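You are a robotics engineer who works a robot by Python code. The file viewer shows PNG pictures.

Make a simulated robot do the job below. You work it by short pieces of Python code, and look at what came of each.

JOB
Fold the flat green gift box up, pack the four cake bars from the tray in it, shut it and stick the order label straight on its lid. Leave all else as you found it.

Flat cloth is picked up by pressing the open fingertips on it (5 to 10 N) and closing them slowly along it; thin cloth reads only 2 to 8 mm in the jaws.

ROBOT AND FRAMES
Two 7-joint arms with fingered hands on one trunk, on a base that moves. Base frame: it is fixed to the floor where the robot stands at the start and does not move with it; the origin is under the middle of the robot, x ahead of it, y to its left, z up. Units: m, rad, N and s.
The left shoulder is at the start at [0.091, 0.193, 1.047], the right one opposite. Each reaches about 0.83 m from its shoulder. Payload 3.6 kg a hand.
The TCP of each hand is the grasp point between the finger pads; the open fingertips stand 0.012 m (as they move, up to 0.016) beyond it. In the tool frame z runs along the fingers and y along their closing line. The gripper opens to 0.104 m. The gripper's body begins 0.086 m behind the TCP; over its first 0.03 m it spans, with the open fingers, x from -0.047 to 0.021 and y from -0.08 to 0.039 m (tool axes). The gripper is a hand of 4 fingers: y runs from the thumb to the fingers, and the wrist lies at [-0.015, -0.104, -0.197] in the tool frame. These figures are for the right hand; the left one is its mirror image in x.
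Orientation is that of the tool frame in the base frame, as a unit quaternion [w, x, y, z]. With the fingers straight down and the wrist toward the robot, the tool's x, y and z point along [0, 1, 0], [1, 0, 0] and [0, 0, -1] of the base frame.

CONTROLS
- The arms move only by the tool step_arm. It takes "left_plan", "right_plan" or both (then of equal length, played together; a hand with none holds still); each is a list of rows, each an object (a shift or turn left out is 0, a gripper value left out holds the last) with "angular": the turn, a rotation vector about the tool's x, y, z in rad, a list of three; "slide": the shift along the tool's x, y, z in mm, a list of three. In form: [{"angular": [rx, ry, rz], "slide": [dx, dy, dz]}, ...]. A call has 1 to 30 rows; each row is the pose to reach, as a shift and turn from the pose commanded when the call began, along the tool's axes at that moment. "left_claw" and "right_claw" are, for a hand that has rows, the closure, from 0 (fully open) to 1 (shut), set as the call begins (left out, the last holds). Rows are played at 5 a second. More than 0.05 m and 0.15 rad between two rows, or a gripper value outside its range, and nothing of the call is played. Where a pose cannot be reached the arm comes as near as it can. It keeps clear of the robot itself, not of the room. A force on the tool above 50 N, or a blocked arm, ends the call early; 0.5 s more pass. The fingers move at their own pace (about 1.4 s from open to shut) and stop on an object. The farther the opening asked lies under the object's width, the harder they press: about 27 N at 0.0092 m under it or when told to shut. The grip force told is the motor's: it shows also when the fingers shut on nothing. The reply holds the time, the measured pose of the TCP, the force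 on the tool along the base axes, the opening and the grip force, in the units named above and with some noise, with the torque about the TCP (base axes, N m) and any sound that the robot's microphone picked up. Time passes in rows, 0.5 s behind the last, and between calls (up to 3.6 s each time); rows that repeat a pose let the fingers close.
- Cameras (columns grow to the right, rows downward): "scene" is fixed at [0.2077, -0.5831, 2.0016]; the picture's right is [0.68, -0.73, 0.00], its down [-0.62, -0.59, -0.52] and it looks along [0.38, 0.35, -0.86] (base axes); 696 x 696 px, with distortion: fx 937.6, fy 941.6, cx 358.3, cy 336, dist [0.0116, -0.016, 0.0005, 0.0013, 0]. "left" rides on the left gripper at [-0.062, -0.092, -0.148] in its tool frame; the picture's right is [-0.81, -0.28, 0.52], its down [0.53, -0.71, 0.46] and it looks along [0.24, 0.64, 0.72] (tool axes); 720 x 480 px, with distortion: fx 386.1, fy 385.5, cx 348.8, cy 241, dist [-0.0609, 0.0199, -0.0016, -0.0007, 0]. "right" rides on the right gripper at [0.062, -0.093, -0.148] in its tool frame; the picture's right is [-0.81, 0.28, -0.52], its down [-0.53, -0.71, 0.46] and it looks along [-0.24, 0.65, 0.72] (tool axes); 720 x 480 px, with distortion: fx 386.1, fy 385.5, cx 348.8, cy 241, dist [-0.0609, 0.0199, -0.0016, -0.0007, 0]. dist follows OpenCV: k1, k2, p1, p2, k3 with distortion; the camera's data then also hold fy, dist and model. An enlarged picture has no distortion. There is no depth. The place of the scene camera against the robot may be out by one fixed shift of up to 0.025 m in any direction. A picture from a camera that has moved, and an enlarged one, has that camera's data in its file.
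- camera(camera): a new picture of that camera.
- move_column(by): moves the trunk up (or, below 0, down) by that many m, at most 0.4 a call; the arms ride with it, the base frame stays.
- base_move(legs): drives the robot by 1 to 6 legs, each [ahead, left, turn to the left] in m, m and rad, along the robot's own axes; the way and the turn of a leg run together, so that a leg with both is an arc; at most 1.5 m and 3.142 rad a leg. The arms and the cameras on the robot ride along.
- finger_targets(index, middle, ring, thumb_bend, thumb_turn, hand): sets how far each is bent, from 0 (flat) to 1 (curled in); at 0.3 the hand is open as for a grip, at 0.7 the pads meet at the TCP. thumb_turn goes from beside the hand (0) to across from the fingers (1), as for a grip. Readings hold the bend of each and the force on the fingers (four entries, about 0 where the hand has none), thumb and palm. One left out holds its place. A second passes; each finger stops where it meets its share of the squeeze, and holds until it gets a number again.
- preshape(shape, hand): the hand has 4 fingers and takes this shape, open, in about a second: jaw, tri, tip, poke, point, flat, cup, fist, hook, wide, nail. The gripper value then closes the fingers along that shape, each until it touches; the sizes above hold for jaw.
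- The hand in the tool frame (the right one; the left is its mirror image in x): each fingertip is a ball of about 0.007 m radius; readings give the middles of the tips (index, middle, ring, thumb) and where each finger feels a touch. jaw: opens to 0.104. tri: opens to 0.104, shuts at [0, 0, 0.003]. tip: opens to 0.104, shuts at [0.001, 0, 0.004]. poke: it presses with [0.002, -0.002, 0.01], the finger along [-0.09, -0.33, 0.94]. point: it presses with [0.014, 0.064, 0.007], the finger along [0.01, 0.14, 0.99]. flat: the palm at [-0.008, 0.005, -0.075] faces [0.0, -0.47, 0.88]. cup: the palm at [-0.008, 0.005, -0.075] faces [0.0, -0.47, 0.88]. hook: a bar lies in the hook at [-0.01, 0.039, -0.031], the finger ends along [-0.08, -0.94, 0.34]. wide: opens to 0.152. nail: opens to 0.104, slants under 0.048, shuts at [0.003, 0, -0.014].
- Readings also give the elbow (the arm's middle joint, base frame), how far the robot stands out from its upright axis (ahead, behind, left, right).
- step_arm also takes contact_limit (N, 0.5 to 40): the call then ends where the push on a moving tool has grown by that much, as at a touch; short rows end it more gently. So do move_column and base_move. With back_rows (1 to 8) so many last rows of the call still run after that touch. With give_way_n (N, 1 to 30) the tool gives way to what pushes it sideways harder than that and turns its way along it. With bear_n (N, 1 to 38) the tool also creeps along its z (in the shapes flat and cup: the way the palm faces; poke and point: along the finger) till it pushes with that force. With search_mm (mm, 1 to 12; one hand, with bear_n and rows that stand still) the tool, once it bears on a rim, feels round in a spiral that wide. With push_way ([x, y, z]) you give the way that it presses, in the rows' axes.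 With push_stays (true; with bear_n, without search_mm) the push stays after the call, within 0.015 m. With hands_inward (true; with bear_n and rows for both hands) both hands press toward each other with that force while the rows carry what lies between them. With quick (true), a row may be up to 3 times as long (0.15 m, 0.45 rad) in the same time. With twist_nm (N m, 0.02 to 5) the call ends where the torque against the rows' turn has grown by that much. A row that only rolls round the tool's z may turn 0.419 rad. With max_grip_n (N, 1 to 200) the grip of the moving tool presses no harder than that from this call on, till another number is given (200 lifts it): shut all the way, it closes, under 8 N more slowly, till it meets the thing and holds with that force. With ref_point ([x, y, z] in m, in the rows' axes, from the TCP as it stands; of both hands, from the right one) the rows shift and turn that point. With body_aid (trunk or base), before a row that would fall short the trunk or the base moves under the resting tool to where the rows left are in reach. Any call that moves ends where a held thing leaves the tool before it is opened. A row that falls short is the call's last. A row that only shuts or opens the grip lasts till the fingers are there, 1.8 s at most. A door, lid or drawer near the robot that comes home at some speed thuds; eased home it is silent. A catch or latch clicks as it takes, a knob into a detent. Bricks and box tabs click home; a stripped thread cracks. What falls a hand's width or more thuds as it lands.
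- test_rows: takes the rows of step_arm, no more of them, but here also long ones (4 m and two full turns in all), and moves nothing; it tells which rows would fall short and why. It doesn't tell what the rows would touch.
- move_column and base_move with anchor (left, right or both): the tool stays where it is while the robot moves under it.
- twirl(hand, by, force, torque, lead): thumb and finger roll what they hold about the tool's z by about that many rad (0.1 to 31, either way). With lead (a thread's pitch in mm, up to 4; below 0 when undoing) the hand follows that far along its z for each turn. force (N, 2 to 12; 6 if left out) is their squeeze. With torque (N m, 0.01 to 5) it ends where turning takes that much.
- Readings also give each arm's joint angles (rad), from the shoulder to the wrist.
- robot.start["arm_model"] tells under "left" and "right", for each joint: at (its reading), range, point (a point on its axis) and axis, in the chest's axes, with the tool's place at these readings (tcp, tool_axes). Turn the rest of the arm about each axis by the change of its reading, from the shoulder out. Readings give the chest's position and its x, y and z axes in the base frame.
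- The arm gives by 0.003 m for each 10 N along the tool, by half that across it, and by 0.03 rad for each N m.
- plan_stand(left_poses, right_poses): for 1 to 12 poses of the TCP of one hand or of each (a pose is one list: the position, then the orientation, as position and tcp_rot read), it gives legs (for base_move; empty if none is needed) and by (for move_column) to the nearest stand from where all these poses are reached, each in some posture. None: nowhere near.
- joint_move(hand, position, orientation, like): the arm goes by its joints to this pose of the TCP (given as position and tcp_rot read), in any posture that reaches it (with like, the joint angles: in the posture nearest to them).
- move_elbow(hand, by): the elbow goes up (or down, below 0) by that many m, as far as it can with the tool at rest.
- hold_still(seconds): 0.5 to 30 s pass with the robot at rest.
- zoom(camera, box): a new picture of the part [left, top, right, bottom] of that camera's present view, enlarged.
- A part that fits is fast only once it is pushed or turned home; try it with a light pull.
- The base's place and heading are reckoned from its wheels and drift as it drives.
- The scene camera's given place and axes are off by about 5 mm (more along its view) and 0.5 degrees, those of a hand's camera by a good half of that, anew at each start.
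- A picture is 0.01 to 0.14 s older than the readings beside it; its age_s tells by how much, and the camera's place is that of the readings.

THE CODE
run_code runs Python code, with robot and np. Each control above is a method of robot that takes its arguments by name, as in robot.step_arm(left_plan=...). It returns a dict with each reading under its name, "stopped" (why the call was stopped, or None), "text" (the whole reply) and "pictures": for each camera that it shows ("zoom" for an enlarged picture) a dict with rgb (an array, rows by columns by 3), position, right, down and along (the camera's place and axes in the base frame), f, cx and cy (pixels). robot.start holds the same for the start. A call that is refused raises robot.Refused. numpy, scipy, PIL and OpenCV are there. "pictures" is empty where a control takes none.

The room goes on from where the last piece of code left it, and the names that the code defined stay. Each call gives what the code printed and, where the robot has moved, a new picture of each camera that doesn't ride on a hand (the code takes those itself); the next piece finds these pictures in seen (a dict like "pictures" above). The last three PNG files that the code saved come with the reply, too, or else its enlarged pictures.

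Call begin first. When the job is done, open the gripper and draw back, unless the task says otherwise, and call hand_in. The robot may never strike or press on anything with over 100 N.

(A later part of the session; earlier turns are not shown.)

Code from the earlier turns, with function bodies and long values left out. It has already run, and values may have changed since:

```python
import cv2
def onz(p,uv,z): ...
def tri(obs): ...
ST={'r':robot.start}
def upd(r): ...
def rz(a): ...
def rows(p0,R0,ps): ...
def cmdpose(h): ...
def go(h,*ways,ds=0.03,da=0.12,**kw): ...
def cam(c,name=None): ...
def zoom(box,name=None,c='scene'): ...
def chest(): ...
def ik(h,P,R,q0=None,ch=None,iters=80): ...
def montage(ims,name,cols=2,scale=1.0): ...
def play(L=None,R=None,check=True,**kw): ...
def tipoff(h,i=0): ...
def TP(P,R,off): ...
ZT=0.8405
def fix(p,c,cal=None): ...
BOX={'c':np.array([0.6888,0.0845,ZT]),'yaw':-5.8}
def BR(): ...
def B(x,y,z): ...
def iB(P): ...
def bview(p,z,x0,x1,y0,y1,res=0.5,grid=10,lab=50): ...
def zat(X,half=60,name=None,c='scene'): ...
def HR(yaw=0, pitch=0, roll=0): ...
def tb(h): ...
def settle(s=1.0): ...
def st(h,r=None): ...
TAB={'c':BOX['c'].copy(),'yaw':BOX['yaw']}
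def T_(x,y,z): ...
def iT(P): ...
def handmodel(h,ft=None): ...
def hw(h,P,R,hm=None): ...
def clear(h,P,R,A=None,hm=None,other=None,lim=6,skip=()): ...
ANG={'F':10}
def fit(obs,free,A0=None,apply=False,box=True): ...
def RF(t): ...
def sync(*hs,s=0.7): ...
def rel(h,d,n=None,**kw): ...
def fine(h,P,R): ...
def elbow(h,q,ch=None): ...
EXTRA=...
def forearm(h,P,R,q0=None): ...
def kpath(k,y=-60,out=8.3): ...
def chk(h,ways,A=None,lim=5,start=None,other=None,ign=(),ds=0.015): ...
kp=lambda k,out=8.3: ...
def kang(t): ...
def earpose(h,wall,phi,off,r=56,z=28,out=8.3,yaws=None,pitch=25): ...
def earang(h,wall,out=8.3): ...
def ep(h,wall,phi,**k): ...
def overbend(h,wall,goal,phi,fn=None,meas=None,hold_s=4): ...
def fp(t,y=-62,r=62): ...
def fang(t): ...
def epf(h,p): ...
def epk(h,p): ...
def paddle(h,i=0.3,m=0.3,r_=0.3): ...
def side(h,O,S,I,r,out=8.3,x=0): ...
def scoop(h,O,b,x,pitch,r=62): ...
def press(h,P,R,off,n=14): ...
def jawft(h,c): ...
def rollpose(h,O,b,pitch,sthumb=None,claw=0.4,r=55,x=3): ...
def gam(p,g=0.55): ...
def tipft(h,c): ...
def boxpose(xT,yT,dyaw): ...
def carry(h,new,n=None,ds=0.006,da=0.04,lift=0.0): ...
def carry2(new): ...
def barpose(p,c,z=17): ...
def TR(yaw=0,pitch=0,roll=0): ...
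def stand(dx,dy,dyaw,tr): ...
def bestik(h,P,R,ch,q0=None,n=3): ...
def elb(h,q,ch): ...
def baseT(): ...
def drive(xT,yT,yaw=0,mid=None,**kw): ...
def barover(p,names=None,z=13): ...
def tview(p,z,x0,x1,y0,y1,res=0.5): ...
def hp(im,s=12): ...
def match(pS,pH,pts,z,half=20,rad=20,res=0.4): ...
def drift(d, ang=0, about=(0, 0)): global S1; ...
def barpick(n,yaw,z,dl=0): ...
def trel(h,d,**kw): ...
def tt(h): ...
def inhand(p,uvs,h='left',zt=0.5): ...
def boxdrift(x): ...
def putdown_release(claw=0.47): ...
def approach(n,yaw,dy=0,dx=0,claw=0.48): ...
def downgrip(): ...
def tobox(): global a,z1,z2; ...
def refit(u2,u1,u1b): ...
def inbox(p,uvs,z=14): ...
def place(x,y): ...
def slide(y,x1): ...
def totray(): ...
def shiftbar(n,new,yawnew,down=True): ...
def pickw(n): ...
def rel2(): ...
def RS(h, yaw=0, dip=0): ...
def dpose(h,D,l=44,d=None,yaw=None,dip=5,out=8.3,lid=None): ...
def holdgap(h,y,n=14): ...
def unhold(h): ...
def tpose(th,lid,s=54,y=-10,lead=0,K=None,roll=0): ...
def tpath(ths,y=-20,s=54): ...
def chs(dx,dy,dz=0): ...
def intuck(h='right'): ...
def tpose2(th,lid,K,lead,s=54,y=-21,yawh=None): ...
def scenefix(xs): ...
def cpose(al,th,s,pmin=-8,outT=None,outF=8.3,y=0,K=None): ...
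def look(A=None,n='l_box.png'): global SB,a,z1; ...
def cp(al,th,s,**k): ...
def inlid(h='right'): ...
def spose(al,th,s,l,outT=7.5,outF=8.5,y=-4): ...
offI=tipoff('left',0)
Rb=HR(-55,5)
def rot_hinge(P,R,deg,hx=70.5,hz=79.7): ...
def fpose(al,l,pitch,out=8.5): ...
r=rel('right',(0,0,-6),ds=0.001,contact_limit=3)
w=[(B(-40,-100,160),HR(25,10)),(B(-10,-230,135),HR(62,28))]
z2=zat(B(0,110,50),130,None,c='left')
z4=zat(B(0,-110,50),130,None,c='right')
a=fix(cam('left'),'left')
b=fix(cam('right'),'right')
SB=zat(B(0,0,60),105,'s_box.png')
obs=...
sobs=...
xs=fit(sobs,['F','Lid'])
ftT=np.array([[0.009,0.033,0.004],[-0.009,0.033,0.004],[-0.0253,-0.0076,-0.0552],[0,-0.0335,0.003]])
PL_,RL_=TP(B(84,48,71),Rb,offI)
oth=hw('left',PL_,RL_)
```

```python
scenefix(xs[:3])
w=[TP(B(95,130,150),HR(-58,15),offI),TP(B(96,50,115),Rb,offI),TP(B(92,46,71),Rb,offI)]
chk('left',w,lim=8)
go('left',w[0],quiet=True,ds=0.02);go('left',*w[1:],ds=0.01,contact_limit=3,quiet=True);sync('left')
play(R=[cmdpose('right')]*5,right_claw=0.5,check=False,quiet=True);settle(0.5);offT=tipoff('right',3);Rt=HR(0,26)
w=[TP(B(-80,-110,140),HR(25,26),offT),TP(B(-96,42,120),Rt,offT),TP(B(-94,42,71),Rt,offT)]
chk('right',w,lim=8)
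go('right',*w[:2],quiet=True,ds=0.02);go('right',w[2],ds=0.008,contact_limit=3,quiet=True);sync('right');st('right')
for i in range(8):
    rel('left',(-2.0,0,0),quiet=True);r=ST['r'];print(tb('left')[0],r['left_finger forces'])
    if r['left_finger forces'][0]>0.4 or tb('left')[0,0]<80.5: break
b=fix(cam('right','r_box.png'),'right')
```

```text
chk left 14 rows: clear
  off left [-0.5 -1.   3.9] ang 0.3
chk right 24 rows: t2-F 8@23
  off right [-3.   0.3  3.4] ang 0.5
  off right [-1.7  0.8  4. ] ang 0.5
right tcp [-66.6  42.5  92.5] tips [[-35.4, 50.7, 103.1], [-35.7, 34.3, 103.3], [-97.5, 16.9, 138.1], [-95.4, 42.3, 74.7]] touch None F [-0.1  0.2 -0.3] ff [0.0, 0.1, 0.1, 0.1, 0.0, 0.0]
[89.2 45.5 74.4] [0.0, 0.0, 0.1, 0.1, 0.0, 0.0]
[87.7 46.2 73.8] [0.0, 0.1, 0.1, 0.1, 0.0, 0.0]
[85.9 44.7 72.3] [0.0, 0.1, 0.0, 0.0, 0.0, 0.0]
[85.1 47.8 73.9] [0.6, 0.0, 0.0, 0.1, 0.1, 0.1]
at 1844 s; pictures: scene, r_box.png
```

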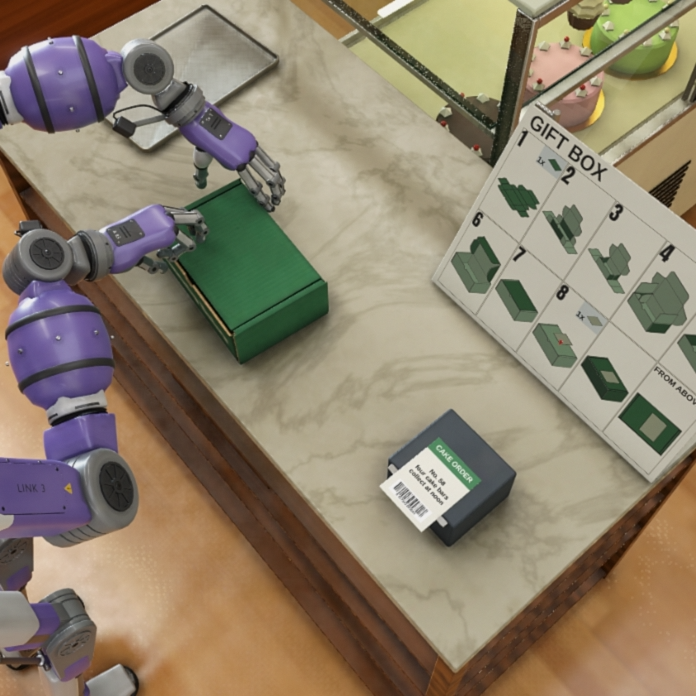

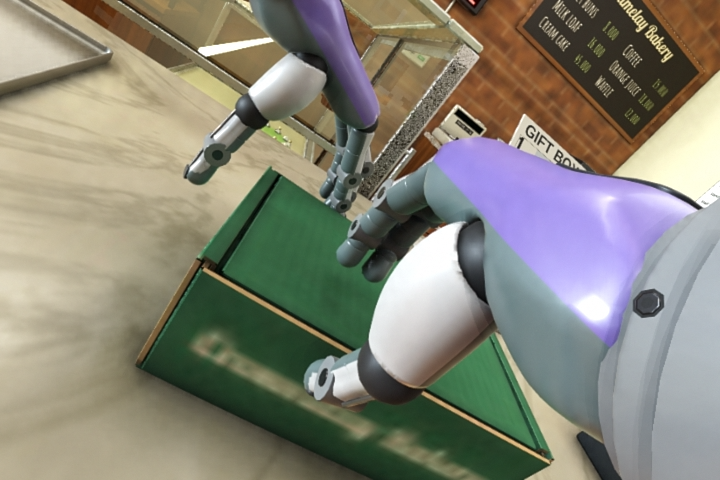

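```python
rel('right',(4,7,-4),quiet=True,ds=0.004)
for i in range(10):
    r=rel('right',(2.0,0,0),quiet=True);print(tb('right')[3],r['right_finger forces'][4],tb('left')[0],r['left_finger forces'][0],r['stopped'])
    if r['right_finger forces'][4]>4.0: break
settle(3);st('right');st('left')
SB=zat(B(-50,-60,70),60,'s_box.png');b=fix(cam('right','r_box.png'),'right')
```

```text
[-90.4  49.8  72.2] 0.0 [83.7 44.4 75.9] 0.0 None
[-87.3  49.3  71.1] 0.1 [83.8 44.5 75.8] 0.0 None
[-84.9  47.8  72.4] 0.6 [83.7 44.4 75.9] 0.0 None
[-85.1  48.7  70.8] 1.4 [85.1 45.7 75.4] 0.5 None
[-82.6  49.5  70.4] 2.5 [82.8 48.3 73.2] 2.6 None
[-81.9  49.5  70.4] 3.5 [82.9 51.7 72.3] 4.1 None
[-81.2  49.3  69.9] 5.1 [82.4 51.8 72.1] 4.0 None
right tcp [-49.8  50.3  87.7] tips [[-18.5, 58.5, 98.1], [-18.9, 42.1, 98.4], [-80.4, 24.7, 133.5], [-79.2, 50.8, 70.3]] touch [None, None, None, [-73.5, 50.2, 69.7]] F [-5.8 -0.1  0.1] ff [0.0, 0.1, 0.0, 0.1, 5.7, 0.0]
left tcp [60.3 99.5 71.8] tips [[82.0, 51.9, 72.1], [100.4, 55.0, 73.1], [114.0, 63.8, 77.2], [28.6, 149.6, 64.8]] touch [[77.0, 52.2, 78.6], None, None, None] F [4.9 0.  0.9] ff [5.3, 0.0, 0.0, 0.1, 0.0, 0.1]
at 1861 s; pictures: scene, s_box.png, r_box.png
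```

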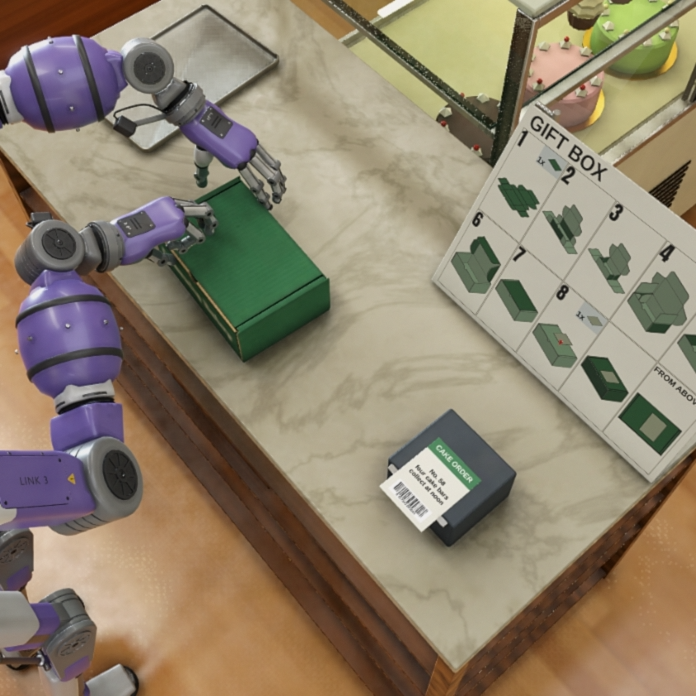

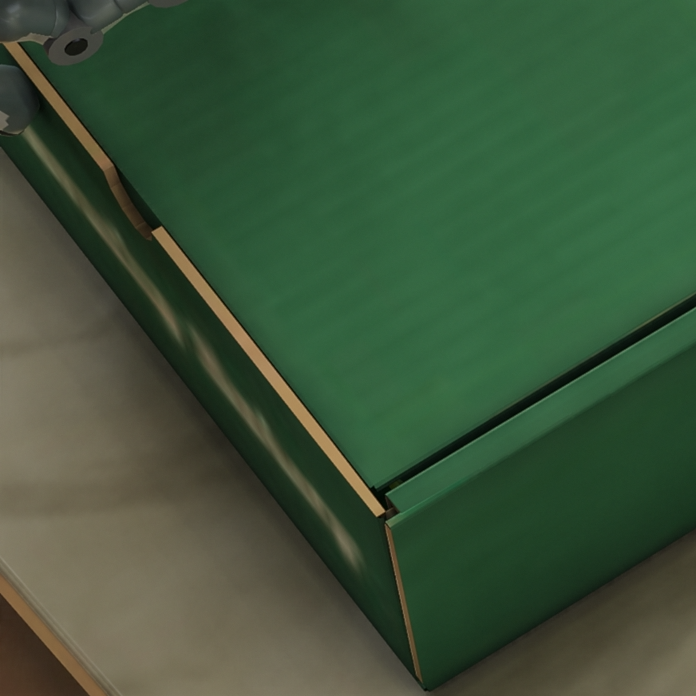

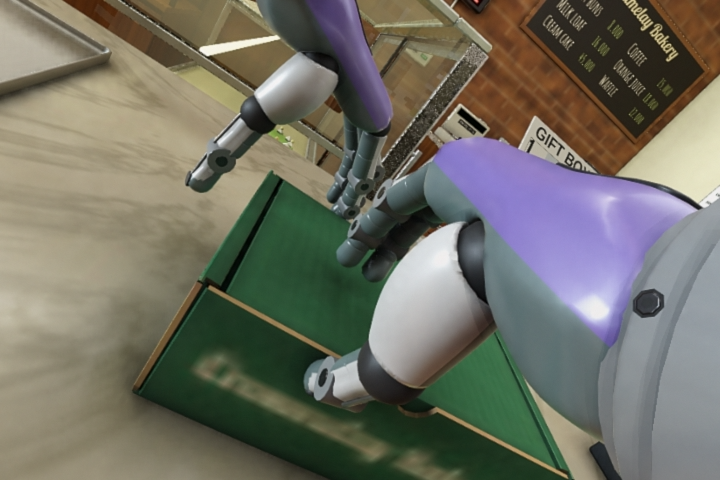

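```python
settle(6)
pr,Rr=cmdpose('right');pl,Rl=cmdpose('left')
r=play(L=[(pl+BR()@[d*0.0025,0,0],Rl) for d in(1,2,3,4,5,6)],R=[(pr+BR()@[-d*0.003,0,0],Rr) for d in(1,2,3,4,5,6)],quiet=True)
w=[TP(B(99,55,115),Rb,offI),TP(B(95,130,150),HR(-58,15),offI),(B(10,230,150),HR(-60,30))]
chk('left',w,lim=8);go('left',*w,quiet=True)
w=[TP(B(-105,45,125),Rt,offT),(T_(-130,-150,170),TR(0,30)),(T_(-120,-400,190),TR(0,35))]
chk('right',w,lim=10)
go('right',*w[:2],quiet=True);sync()
SB=zat(B(0,0,60),105,'s_box.png');LB=zat(T_(-50,-425,73),60,'s_label.png')
```

```text
chk left 15 rows: clear
chk right 35 rows: clear
at 1881 s; pictures: scene, s_box.png, s_label.png
```

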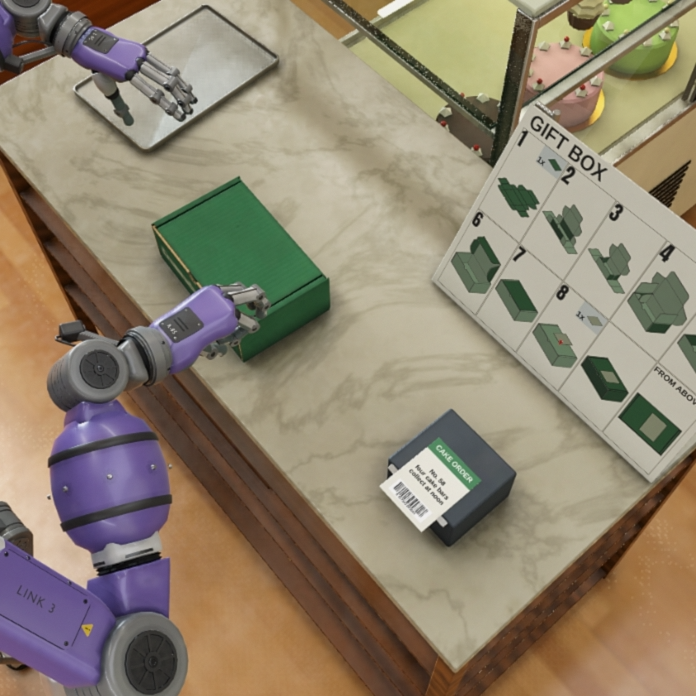

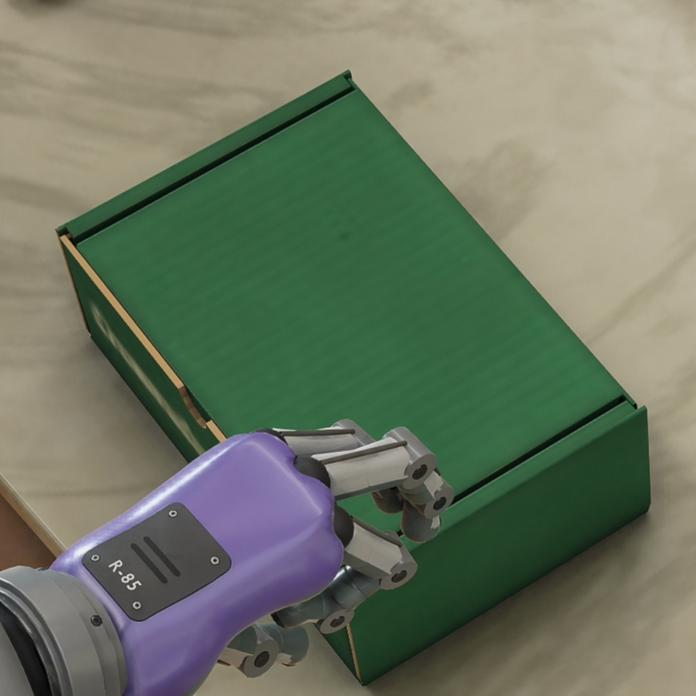

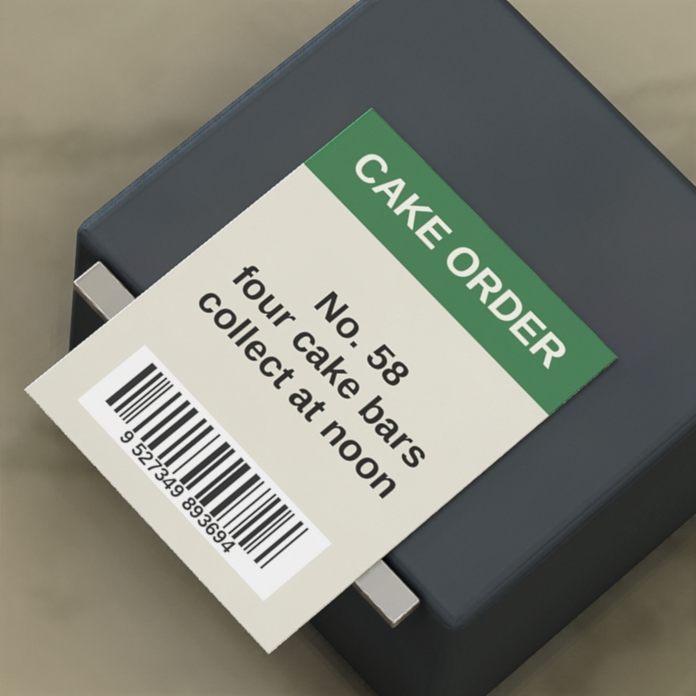

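```python
import inspect
print(TAB, BOX, EXTRA, ZT)
st('left');st('right')
p=zat(T_(-60,-425,73),90,'lab.png','scene')
```

```text
{'c': array([0.6731, 0.0653, 0.8405]), 'yaw': np.float64(-8.063567260265277)} {'c': array([0.641 , 0.0713, 0.8405]), 'yaw': np.float64(-13.356084585662682)} {'printerTop': array([[ 0.6538, -0.2996,  0.9145],
       [ 0.5132, -0.2797,  0.9145],
       [ 0.4962, -0.3995,  0.9145],
       [ 0.6368, -0.4194,  0.9145]]), 'printerSide': array([[ 0.6538, -0.2996,  0.8405],
       [ 0.5429, -0.2839,  0.8405],
       [ 0.5429, -0.2839,  0.9145],
       [ 0.6538, -0.2996,  0.9145]]), 'card': array([[ 0.8282, -0.1233,  0.8405],
       [ 0.7644, -0.5738,  0.8405],
       [ 0.8139, -0.5808,  1.1205],
       [ 0.8777, -0.1303,  1.1205]]), 'glass': array([[ 1.1533,  0.6032,  0.8405],
       [ 1.0271, -0.2879,  0.8405],
       [ 1.0271, -0.2879,  1.2405],
       [ 1.1533,  0.6032,  1.2405]])} 0.8405
left tcp [  8.8 227.7 150.2] tips [[29.5, 180.0, 176.3], [44.9, 187.4, 175.7], [57.9, 197.3, 179.4], [-17.4, 272.4, 119.2]] touch None F [-0.1 -0.2  0.2] ff [0.1, 0.1, 0.1, 0.0, 0.0, 0.0]
right tcp [ -84.8 -159.8  169.9] tips [[-55.2, -149.0, 182.5], [-54.2, -165.4, 182.9], [-116.5, -187.7, 213.5], [-112.8, -161.8, 150.4]] touch None F [ 0.1  0.  -0. ] ff [0.0, 0.0, 0.0, 0.1, 0.0, 0.0]
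at 1883 s; pictures: lab.png
```

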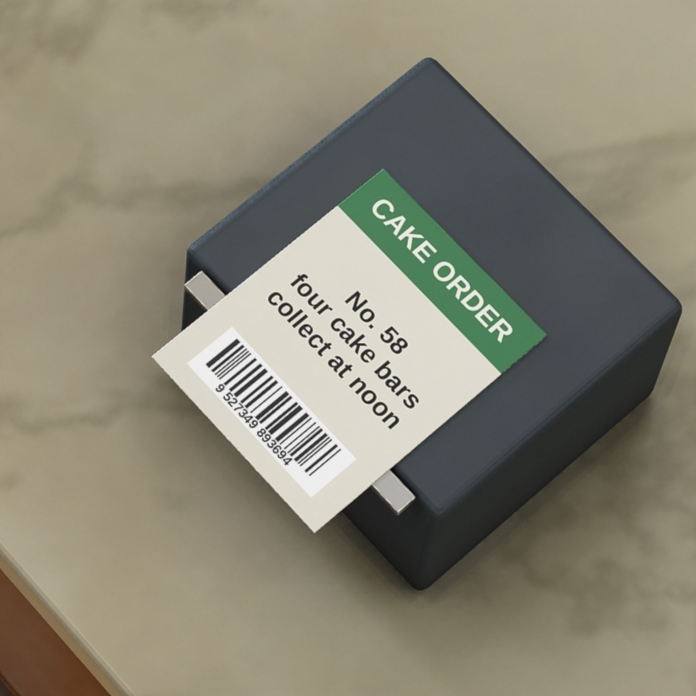

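```python
s=cam('scene','sc.png')
p=zat(T_(215,-400,130),230,'card.png','scene')
```

```text
at 1885 s; pictures: sc.png, card.png
```

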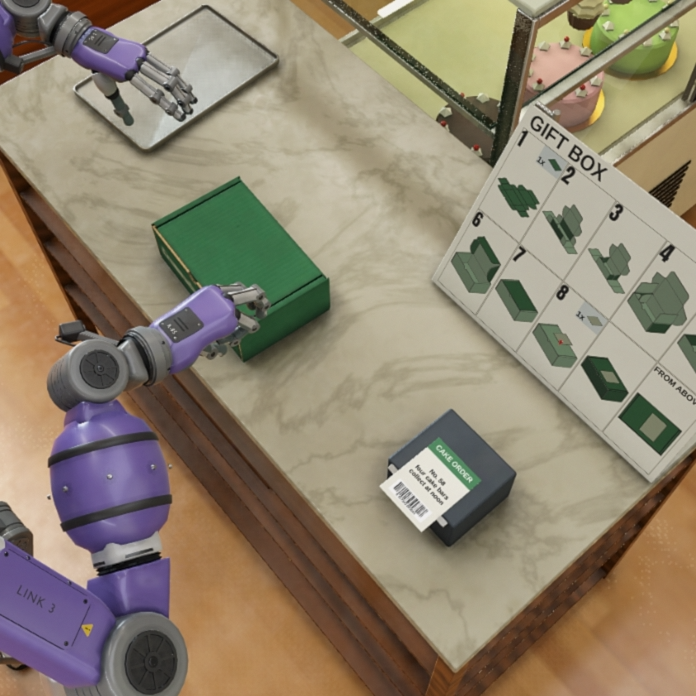

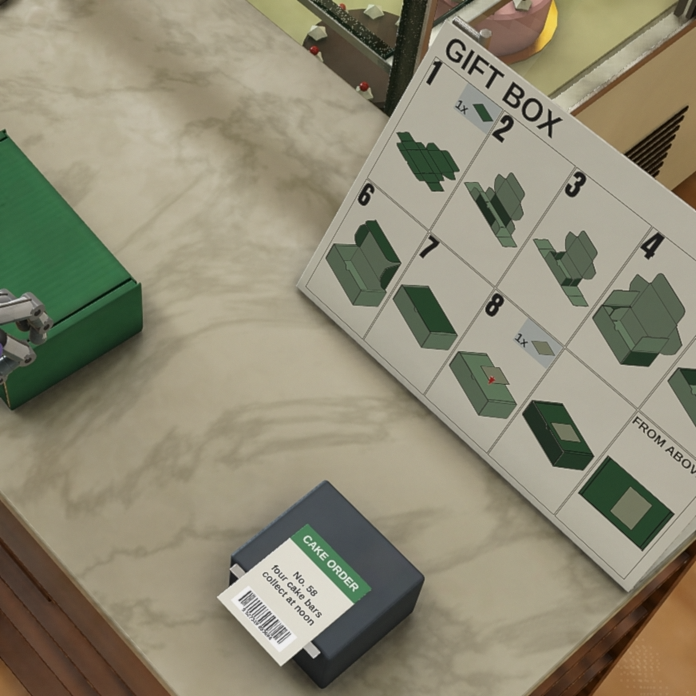

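```python
CZ=fix(zoom([600,365,696,461],'cz.png','scene'),'scene')
CZ2=fix(zoom([515,290,635,410],'cz2.png','scene'),'scene')
```

```text
at 1888 s; pictures: cz.png, cz2.png
```

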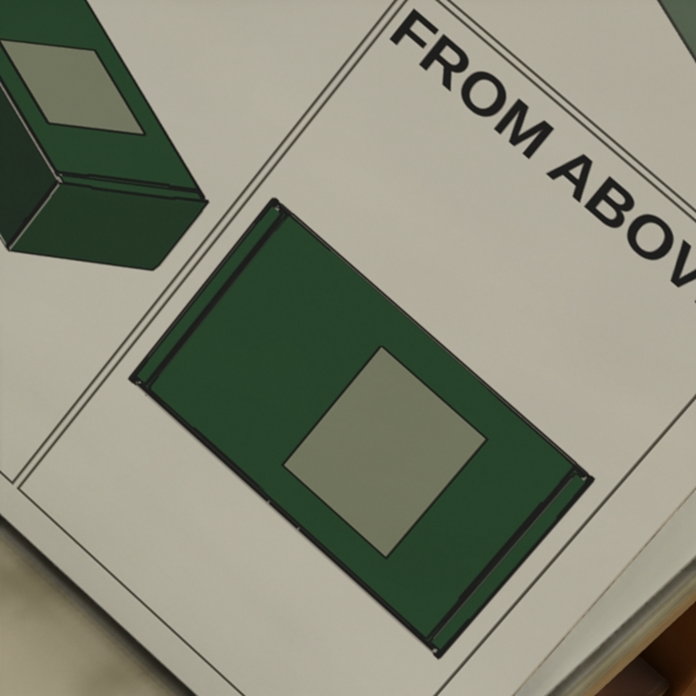

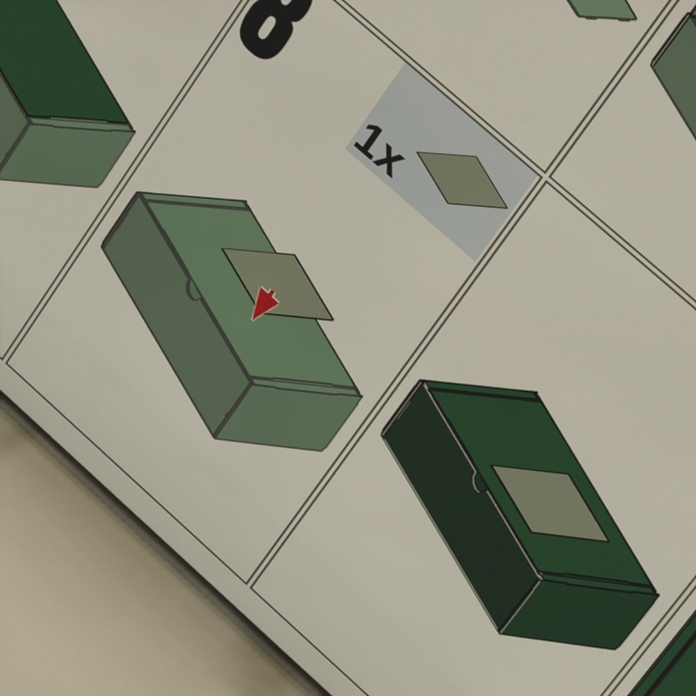

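```python
src=np.float32([(275,199),(593,479),(438,657),(129,378)])
dst=np.float32([(75,113),(75,-113),(-75,-113),(-75,113)])
Hh=cv2.getPerspectiveTransform(src,dst)
print(cv2.perspectiveTransform(np.float32([[(382,347),(487,439),(386,558),(284,465)]]),Hh).round(1))
for z in (70,73,76,79):
    print(z,[iT(onz(LB,uv,ZT+z/1000)).round(1)[:2].tolist() for uv in [(372,108),(617,357),(271,654),(24,390),(85,275),(405,612)]])
chk('right',[(T_(-120,-400,190),TR(0,35))])
```

```text
[[[ 49.4  17.3]
  [ 49.8 -57.1]
  [-49.9 -57.5]
  [-49.3  16.9]]]
70 [[-7.7, -385.9], [-7.7, -461.8], [-107.7, -462.2], [-108.2, -385.7], [-81.1, -374.5], [-80.6, -473.5]]
73 [[-8.8, -386.7], [-8.9, -462.5], [-108.6, -462.8], [-109.1, -386.6], [-82.0, -375.4], [-81.5, -474.2]]
76 [[-9.9, -387.6], [-10.0, -463.1], [-109.4, -463.5], [-109.9, -387.4], [-82.9, -376.3], [-82.4, -474.8]]
79 [[-11.1, -388.4], [-11.1, -463.7], [-110.3, -464.1], [-110.8, -388.3], [-83.9, -377.2], [-83.4, -475.4]]
chk right 17 rows: clear
at 1888 s; pictures: none, as the robot has not moved
```

```python
r=go('right',(T_(-140,-400,190),TR(0,35)))
sync('right')
R1=fix(cam('right','r1.png'),'right')
```

```text
right tcp [ -68.7 -407.2  192.1] tips [[-40.4, -396.5, 207.4], [-39.3, -412.9, 207.7], [-104.0, -436.0, 232.3], [-94.8, -409.1, 170.2]] touch None F [-0.3 -0.5  0.2] ff [0.1, 0.0, 0.0, 0.1, 0.0, 0.0]
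   t 1892.7 stopped: None
at 1894 s; pictures: scene, r1.png
```

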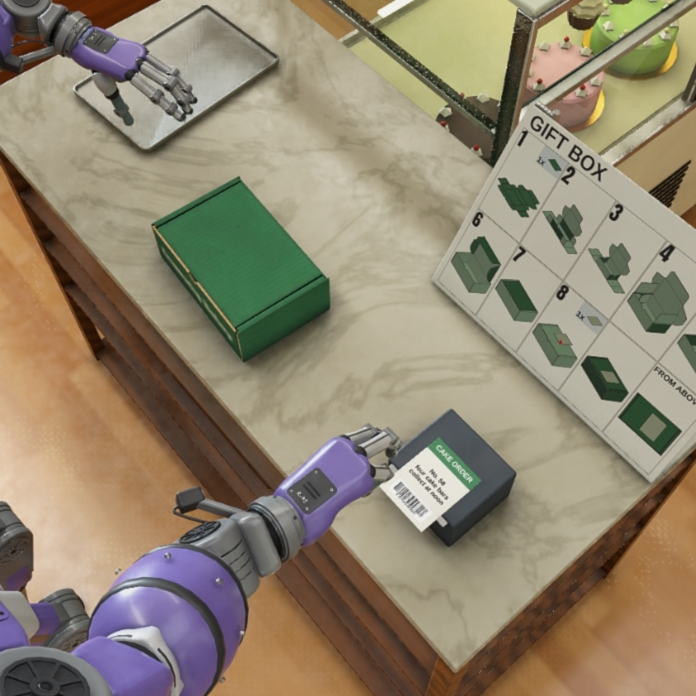

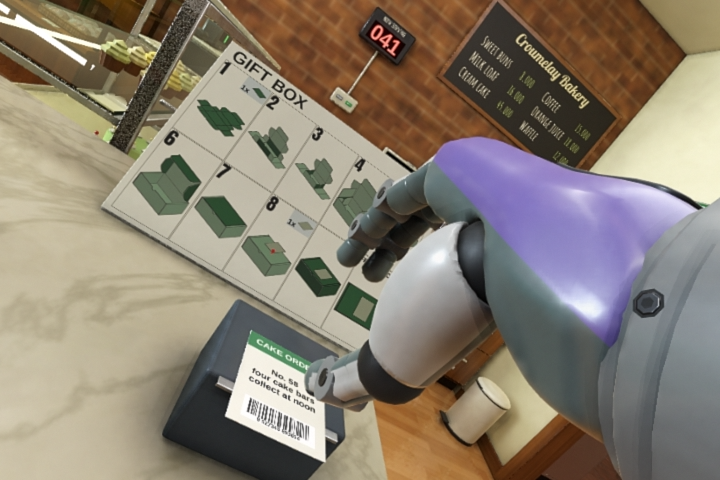

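```python
RZ=fix(zoom([160,300,400,480],'rz.png','right'),'right')
SB2=zat(B(0,0,50),105,'sb2.png','scene')
LZ=zat(B(0,0,60),170,'lz.png','left')
print(RZ['rgb'].shape)
```

```text
(482, 720, 3)
at 1899 s; pictures: rz.png, sb2.png, lz.png
```

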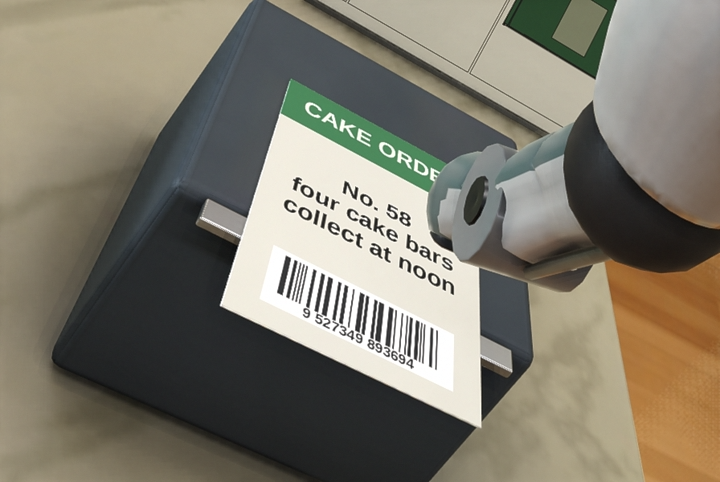

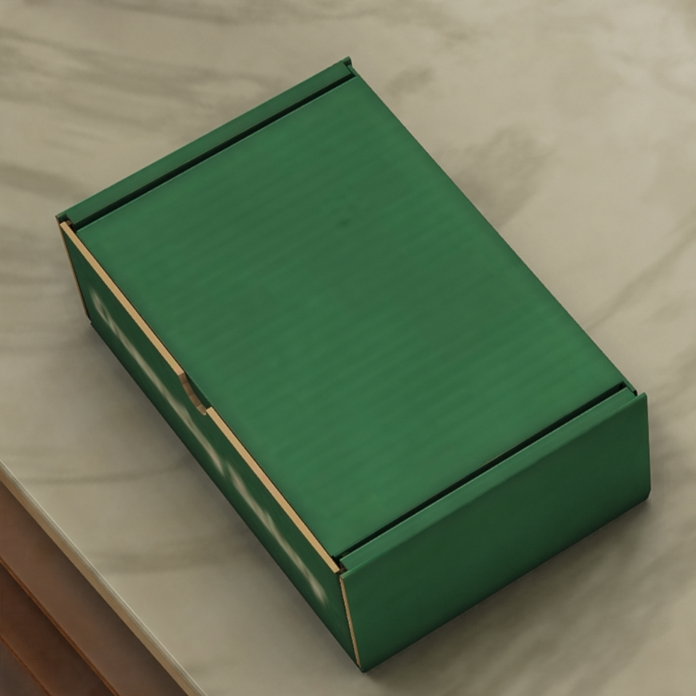

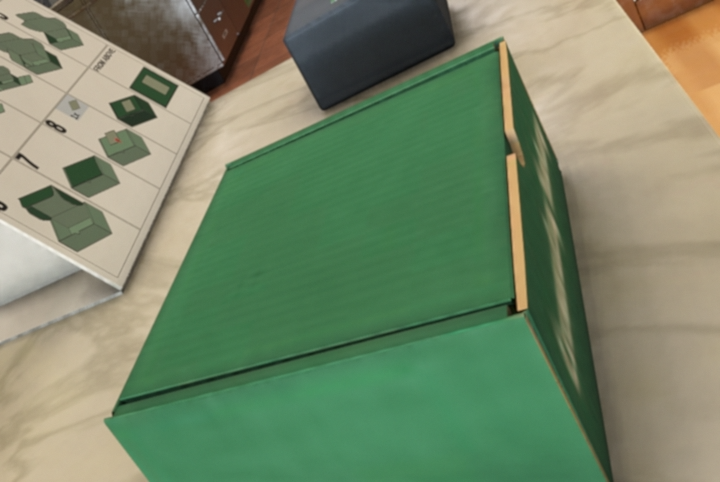

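```python
for n,a,b in [('FL',(372,108),(290,80)),('NL',(24,390),(220,305)),('NR',(271,654),(481,427))]:
    X,e=tri([(LB,a),(RZ,b)]);print(n,iT(X).round(1),e)
print(ANG)
for uv in [(349,58),(55,216),(646,392),(363,670),(76,230),(342,575)]:
    print(uv,iB(onz(SB2,uv,ZT+0.081)).round(1))
```

```text
FL [ -11.4 -389.    78.9] [0.0007, 0.0007]
NL [-111.3 -388.9   80.3] [0.0003, 0.0003]
NR [-110.7 -464.4   80.5] [0.0, 0.0]
{'F': 86.52092313230371, 'K': 91.76038692937607, 'Lid': 88.88570288809191, 'EKr': 90, 'Dr': 88.63984378157069, 'EFr': 90, 'EKl': 90, 'EFl': 90, 'Ol': 90, 'Sl': 90, 'Il': 90, 'Or': 90, 'Sr': 90, 'Ir': 90, 'Dl': 89.58551089432319, 'T': 88}
(349, 58) [ 74.1 116.1  81. ]
(55, 216) [-75.9 113.5  81. ]
(646, 392) [  80.5 -108.9   81. ]
(363, 670) [ -85.7 -154.1   81. ]
(76, 230) [-72.2 101.7  81. ]
(342, 575) [ -69.6 -112.    81. ]
at 1899 s; pictures: none, as the robot has not moved
```

```python
ANG.update({'F':90,'K':91,'Lid':89.5})
obs=[(SB2,(349,58),'Ol',75,190.5),(SB2,(55,216),'Ol',-75,190.5),(SB2,(646,392),'Or',75,-190.5),(SB2,(341,575),'Or',-75,-190.5),(SB2,(362,671),'base',-74.5,-113),(SB2,(76,230),'Lid',295,103),
(LZ,(105,419),'Ol',75,190.5),(LZ,(524,315),'Ol',-75,190.5),(LZ,(503,38),'Or',-75,-190.5),(LZ,(226,165),'Or',75,-190.5)]
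fit(obs,[],apply=False)
fit(obs[:6],[],apply=False)
fit(obs[6:],[],apply=False)
fit(obs,[],apply=True)
print(iT(B(0,0,0)).round(1),BOX['yaw']-TAB['yaw'])
a=bview(SB2,81,-100,100,-140,140,0.4);b=bview(LZ,81,-100,100,-140,140,0.4)
def grid(im,x0,x1,y0,y1,res,xs=(),ys=(),col=(255,0,0)):
    im=im.copy()
    for x in xs: v=int(round((x1-x)/res));cv2.line(im,(0,v),(im.shape[1],v),col,1)
    for y in ys: u=int(round((y1-y)/res));cv2.line(im,(u,0),(u,im.shape[0]),col,1)
    return im
montage([grid(i,-100,100,-140,140,0.4,(-75,75),(-113,113)) for i in (a,b)],'bv.png',cols=1)
```

```text
box [3.  2.7 1.4] {} res mm [ 0.7 -0.   1.4  0.7 -0.6 -0.5  0.4 -0.2  0.6 -0.5  0.8 -0.8  0.9  0.   1.2 -0.1  1.7  1.2  0.9  1.7]
box [2.4 2.8 1.5] {} res mm [-0.   0.2  0.8  1.  -1.1 -0.3 -0.1  0.1  0.2 -0.3  0.2 -0.5]
box [4.2 1.3 1.3] {} res mm [ 0.3 -0.8 -0.4 -0.5  0.6  1.2  0.4  1.3]
box [3.  2.7 1.4] {} res mm [ 0.7 -0.   1.4  0.7 -0.6 -0.5  0.4 -0.2  0.6 -0.5  0.8 -0.8  0.9  0.   1.2 -0.1  1.7  1.2  0.9  1.7]
[-29.5   3.8   0. ] -3.8467899774240983
at 1899 s; pictures: bv.png
```

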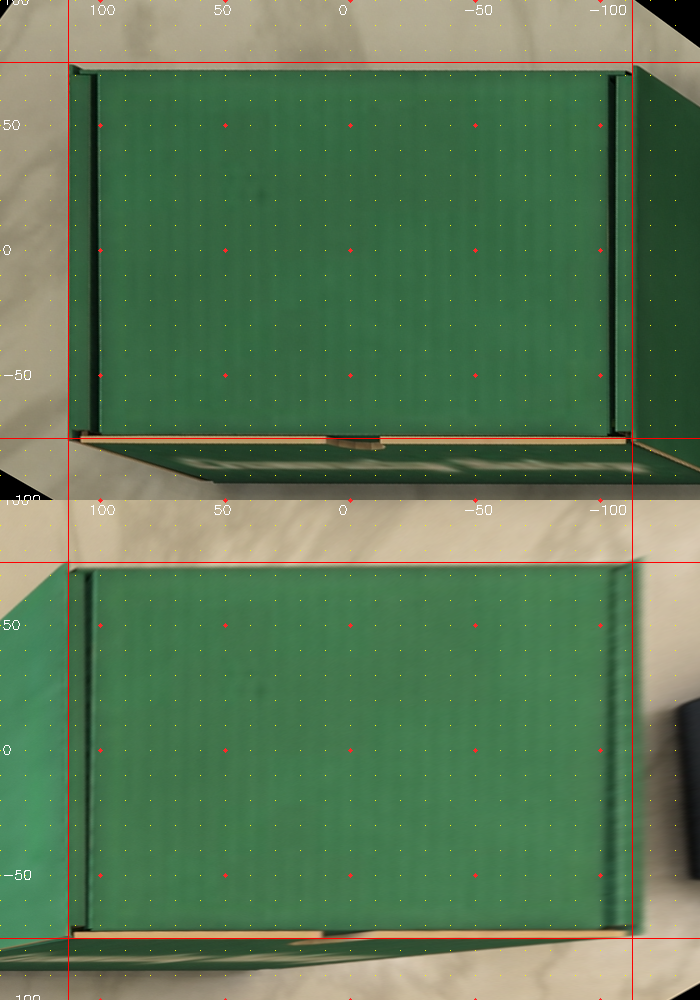

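```python
print(ST['r']['right_joint angles'],ST['r']['trunk travel left (down, up)'],iT(ST['r']['chest position']).round())
EXTRA['printerTop']=np.array([T_(30,-366,80),T_(-87,-366,80),T_(-87,-486,80),T_(30,-486,80)])
EXTRA['printerSide']=np.array([T_(-80,-366,0),T_(-80,-486,0),T_(-80,-486,80),T_(-80,-366,80)])
ft=np.array([[0.006,0.007,0.004],[-0.011,0.007,0.004],[-0.03,0.04,-0.06],[0,-0.008,0.003]])
print(ST['r']['right_fingertips'])
ft[2]=ST['r']['right_fingertips'][2]
hm=handmodel('right',ft)
for pitch in (65,70,75,80,85,90):
    for nm,P,R in (('prn',T_(-101,-426,80),TR(0,pitch)),('box',B(-40,-20,82+90*np.sin(np.radians(90-pitch))),HR(0,pitch))):
        q,e,m=ik('right',P,R,iters=150)
        t=robot.test_rows(right_plan=rows(*cmdpose('right'),[(P,R)]))['text']
        print(pitch,nm,q.round(2),round(e,4),round(m,2),iT(elbow('right',q)).round(),clear('right',P,R,None,hm,None,10),t[:90])
```

```text
[0.281, 1.904, -0.73, 2.203, -0.756, -0.7, 2.484] [-0.485, 0.051] [-567.   -7.  427.]
[[0.0081, 0.0327, 0.0043], [-0.0083, 0.0325, 0.0038], [-0.0252, -0.0077, -0.0547], [0.0005, -0.034, 0.0029]]
65 prn [ 0.47  1.21 -1.04  1.49 -1.62 -1.09  2.87] 0.0002 0.13 [-505. -482.  291.] [('f02', 'printerTop', 0.5), ('f12', 'printerTop', 0.5), ('t2', 'printerTop', 8.7), ('f02', 'printerSide', 6.9), ('f12', 'printerSide', 6.9)] every row is in reach
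right fingertips at the last pose, as now bent (base frame): [[0.532
65 box [ 0.52  0.24 -0.96  1.69 -1.48 -1.04  1.64] 0.0 0.64 [-463. -248.  122.] [] every row is in reach
right fingertips at the last pose, as now bent (base frame): [[0.619
70 prn [ 0.53  1.16 -1.13  1.41 -1.65 -1.21  2.91] 0.0002 0.09 [-496. -474.  278.] [('f02', 'printerTop', 1.2), ('f12', 'printerTop', 1.2), ('t2', 'printerTop', 8.1), ('f02', 'printerSide', 7.5), ('f12', 'printerSide', 7.5)] every row is in reach
right fingertips at the last pose, as now bent (base frame): [[0.53,
70 box [ 0.56  0.25 -1.03  1.59 -1.59 -1.12  1.79] 0.0 0.65 [-453. -251.  126.] [] every row is in reach
right fingertips at the last pose, as now bent (base frame): [[0.616
75 prn [ 0.57  1.1  -1.18  1.31 -1.69 -1.32  2.95] 0.0002 0.05 [-487. -465.  264.] [('f02', 'printerTop', 1.9), ('f12', 'printerTop', 1.9), ('t2', 'printerTop', 7.4), ('f02', 'printerSide', 8.1), ('f12', 'printerSide', 8.1)] every row is in reach
right fingertips at the last pose, as now bent (base frame): [[0.527
75 box [ 0.61  0.25 -1.11  1.48 -1.68 -1.21  1.92] 0.0 0.65 [-441. -249.  129.] [('t1', 'F', 4.2), ('t2', 'F', 9.1), ('t1', 'Lid', 4.7), ('t2', 'Lid', 5.2), ('t1', 'T', 4.8), ('t2', 'T', 8.1)] every row is in reach
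right fingertips at the last pose, as now bent (base frame): [[0.614
80 prn [ 0.79  1.06 -1.52  1.21 -1.57 -1.52  2.98] 0.0015 0.02 [-458. -456.  263.] [('f02', 'printerTop', 2.6), ('f12', 'printerTop', 2.6), ('t2', 'printerTop', 6.8), ('f02', 'printerSide', 8.8), ('f12', 'printerSide', 8.8)] every row is in reach
right fingertips at the last pose, as now bent (base frame): [[0.525
80 box [ 0.65  0.23 -1.17  1.34 -1.75 -1.31  2.04] 0.0 0.63 [-430. -242.  132.] [('t0', 'F', 7.4), ('t1', 'F', -6.5), ('t2', 'F', 4.7), ('t1', 'Lid', -5.6), ('t2', 'Lid', -4.3), ('t1', 'T', -5.4), ('t2', 'T', 2.5)] every row is in reach
right fingertips at the last pose, as now bent (base frame): [[0.611
85 prn [ 0.79  1.   -1.54  1.14 -1.57 -1.61  2.98] 0.0091 0.02 [-451. -445.  250.] [('f02', 'printerTop', 3.3), ('f12', 'printerTop', 3.3), ('t2', 'printerTop', 6.1), ('f02', 'printerSide', 9.4), ('f12', 'printerSide', 9.4)] right hand would fall short: row 1 (row 1: joint 7 at its end (1 is at the shoulder); shor
85 box [ 0.69  0.19 -1.22  1.19 -1.82 -1.41  2.15] 0.0001 0.59 [-420. -229.  135.] [('f21', 'F', 7.9), ('f22', 'F', 8.4), ('t0', 'F', 5.6), ('t1', 'F', -9.7), ('t2', 'F', 5.3), ('f02', 'Lid', 9.4), ('f12', 'Lid', 9.4), ('f21', 'Lid', 9.7), ('t1', 'Lid', -5.2), ('t2', 'Lid', -8.5), ('f21', 'T', 9.7), ('t0', 'T', 8.0), ('t1', 'T', -7.7), ('t2', 'T', 2.8)] every row is in reach
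right fingertips at the last pose, as now bent (base frame): [[0.608
90 prn [ 0.88  0.96 -1.69  1.06 -1.49 -1.74  2.98] 0.0222 0.02 [-436. -437.  248.] [('f02', 'printerTop', 4.0), ('f12', 'printerTop', 4.0), ('t2', 'printerTop', 5.4), ('t2', 'printerSide', 9.8)] right hand would fall short: row 1 (row 1: joint 7 at its end (1 is at the shoulder); shor
90 box [ 0.73  0.13 -1.27  1.01 -1.87 -1.52  2.26] 0.0001 0.49 [-411. -210.  138.] [('f21', 'F', -1.2), ('f22', 'F', -0.7), ('t0', 'F', 3.6), ('t1', 'F', -8.0), ('t2', 'F', 6.8), ('f01', 'Lid', 7.2), ('f02', 'Lid', 2.0), ('f12', 'Lid', 2.0), ('f21', 'Lid', 1.4), ('f22', 'Lid', 1.9), ('t1', 'Lid', 4.3), ('t2', 'Lid', -3.5), ('f21', 'T', 1.4), ('f22', 'T', 1.9), ('t0', 'T', 5.7), ('t1', 'T', -9.7), ('t2', 'T', 4.5)] every row is in reach
right fingertips at the last pose, as now bent (base frame): [[0.606
at 1905 s; pictures: scene
```

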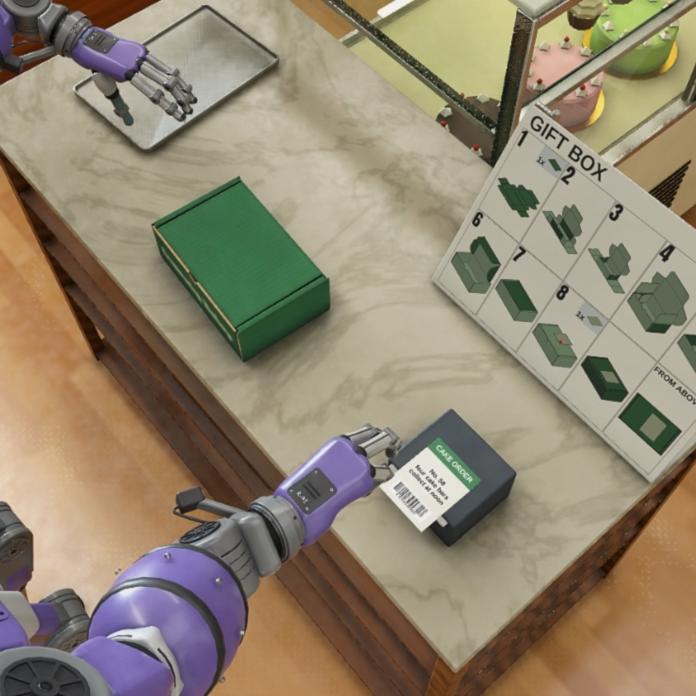

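```python
cp,cR=chest()
for dz in (0,-0.08,-0.15):
  for dy in (0,-0.12):
    ch=(cp+np.array([0,0,dz])+rz(TAB['yaw'])@[0,dy,0],cR)
    out=[]
    for nm,h,P,R in (('prn80',"right",T_(-101,-426,80),TR(0,80)),('prn80back',"right",T_(-150,-426,85),TR(0,80)),('prn90',"right",T_(-101,-426,80),TR(0,90)),('prnup',"right",T_(-130,-426,150),TR(0,80)),('box',"right",B(-40,-20,113),HR(0,70)),('boxback',"right",B(-110,-20,130),HR(0,70)),('Lpin',"left",B(38,-20,90),HR(-60,10))):
        q,e,m=ik(h,P,R,ch=ch,iters=150)
        out.append('%s e%.3f m%.2f el%s'%(nm,e,m,iT(elbow(h,q,ch) if 'ch' in inspect.signature(elbow).parameters else elbow(h,q)).round()))
    print(dz,dy,*out,sep='\n   ')
```

```text
0
   0
   prn80 e0.002 m0.02 el[-458. -456.  263.]
   prn80back e0.000 m0.05 el[-513. -468.  262.]
   prn90 e0.022 m0.02 el[-436. -437.  248.]
   prnup e0.000 m0.14 el[-519. -490.  306.]
   box e0.000 m0.65 el[-453. -251.  126.]
   boxback e0.000 m0.68 el[-506. -259.  116.]
   Lpin e0.000 m0.71 el[-288.  261.  268.]
0
   -0.12
   prn80 e0.000 m0.36 el[-484. -551.  218.]
   prn80back e0.000 m0.41 el[-518. -564.  227.]
   prn90 e0.000 m0.25 el[-466. -524.  197.]
   prnup e0.000 m0.51 el[-522. -585.  256.]
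   box e0.000 m0.34 el[-413. -270.  141.]
   boxback e0.000 m0.36 el[-463. -279.  121.]
   Lpin e0.000 m0.90 el[-316.  199.  262.]
-0.08
   0
   prn80 e0.000 m0.13 el[-507. -487.  221.]
   prn80back e0.000 m0.16 el[-533. -497.  243.]
   prn90 e0.000 m0.06 el[-489. -469.  191.]
   prnup e0.000 m0.21 el[-526. -509.  295.]
   box e0.000 m0.64 el[-455. -250.   45.]
   boxback e0.000 m0.45 el[-499. -256.   36.]
   Lpin e0.000 m0.77 el[-274.  278.  227.]
-0.08
   -0.12
   prn80 e0.000 m0.51 el[-509. -581.  172.]
   prn80back e0.000 m0.55 el[-536. -594.  190.]
   prn90 e0.000 m0.41 el[-487. -566.  155.]
   prnup e0.000 m0.42 el[-546. -603.  208.]
   box e0.000 m0.36 el[-405. -279.   63.]
   boxback e0.000 m0.36 el[-454. -278.   44.]
   Lpin e0.000 m0.89 el[-305.  219.  222.]
-0.15
   0
   prn80 e0.000 m0.20 el[-525. -504.  199.]
   prn80back e0.000 m0.21 el[-523. -511.  246.]
   prn90 e0.000 m0.15 el[-508. -493.  168.]
   prnup e0.000 m0.22 el[-536. -513.  284.]
   box e0.000 m0.48 el[-430. -248.  -17.]
   boxback e0.000 m0.28 el[-480. -238.  -33.]
   Lpin e0.000 m0.78 el[-263.  281.  193.]
-0.15
   -0.12
   prn80 e0.000 m0.49 el[-530. -596.  124.]
   prn80back e0.000 m0.36 el[-556. -609.  151.]
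   prn90 e0.000 m0.52 el[-505. -589.  115.]
   prnup e0.000 m0.23 el[-556. -615.  168.]
   box e0.000 m0.35 el[-387. -276.    4.]
   boxback e0.000 m0.32 el[-432. -265.  -16.]
   Lpin e0.000 m0.81 el[-294.  226.  189.]
at 1905 s; pictures: none, as the robot has not moved
```

```python
r=upd(robot.move_column(by=-0.08,anchor='both'));print(r['stopped'],r['trunk travel left (down, up)'])
sync('left');sync('right');st('left');st('right')
ways=[(T_(-165,-426,150),TR(0,60)),(T_(-160,-426,82),TR(0,80))]
chk('right',ways,lim=12)
```

```text
None [-0.405, 0.131]
left tcp [ 12.1 225.9 149.4] tips [[31.3, 177.7, 175.7], [46.9, 184.6, 175.1], [60.2, 194.2, 178.8], [-12.7, 271.2, 118.2]] touch None F [ 0.4  0.4 -0.2] ff [0.0, 0.0, 0.0, 0.0, 0.0, 0.0]
right tcp [ -81.3 -410.1  191. ] tips [[-52.6, -400.2, 206.3], [-52.0, -416.6, 206.6], [-117.4, -437.6, 231.3], [-107.4, -411.3, 169.1]] touch None F [-0.  -0.2 -0.1] ff [0.0, 0.0, 0.0, 0.0, 0.0, 0.0]
chk right 10 rows: clear
at 1912 s; pictures: scene
```

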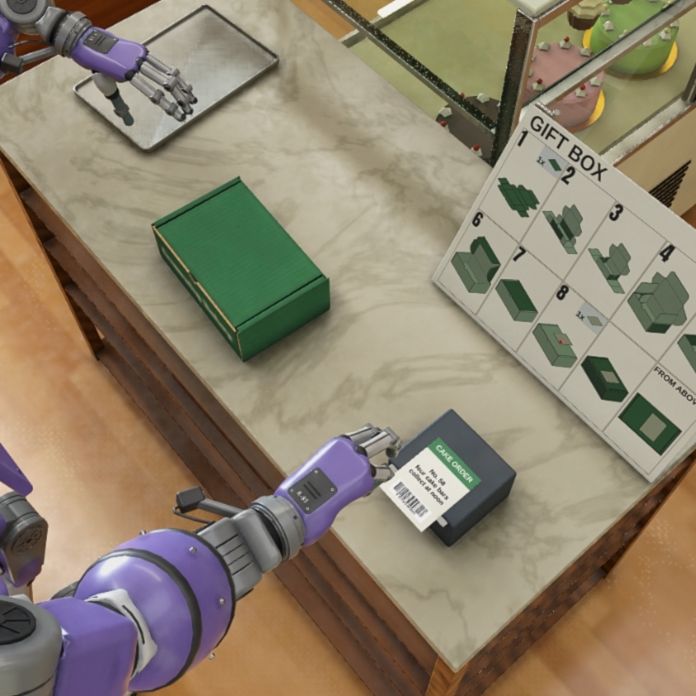

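```python
r=go('right',*ways,right_claw=0.7)
fine('right',T_(-160,-426,82),TR(0,80))
print(ST['r']['right_joint angles'],tt('right'))
R2=fix(cam('right','r2.png'),'right')
RZ2=zat(T_(-110,-426,80),130,'rz2.png','right')
```

```text
right tcp [-103.8 -435.5   84. ] tips [[-97.6, -425.9, 105.1], [-96.4, -443.5, 105.1], [-157.1, -464.6, 85.8], [-105.1, -435.1, 60.7]] touch None F [-0.7 -0.1 -1. ] ff [0.1, 0.1, 0.1, 0.0, 0.0, 0.0]
   t 1916.0 stopped: None 
[0.728, 1.452, -1.374, 1.766, -1.593, -1.597, 2.824] [[-150.4, -417.4, 102.5], [-150.4, -435.1, 102.5], [-212.4, -452.1, 83.4], [-158.7, -426.2, 58.1]]
at 1920 s; pictures: scene, r2.png, rz2.png
```

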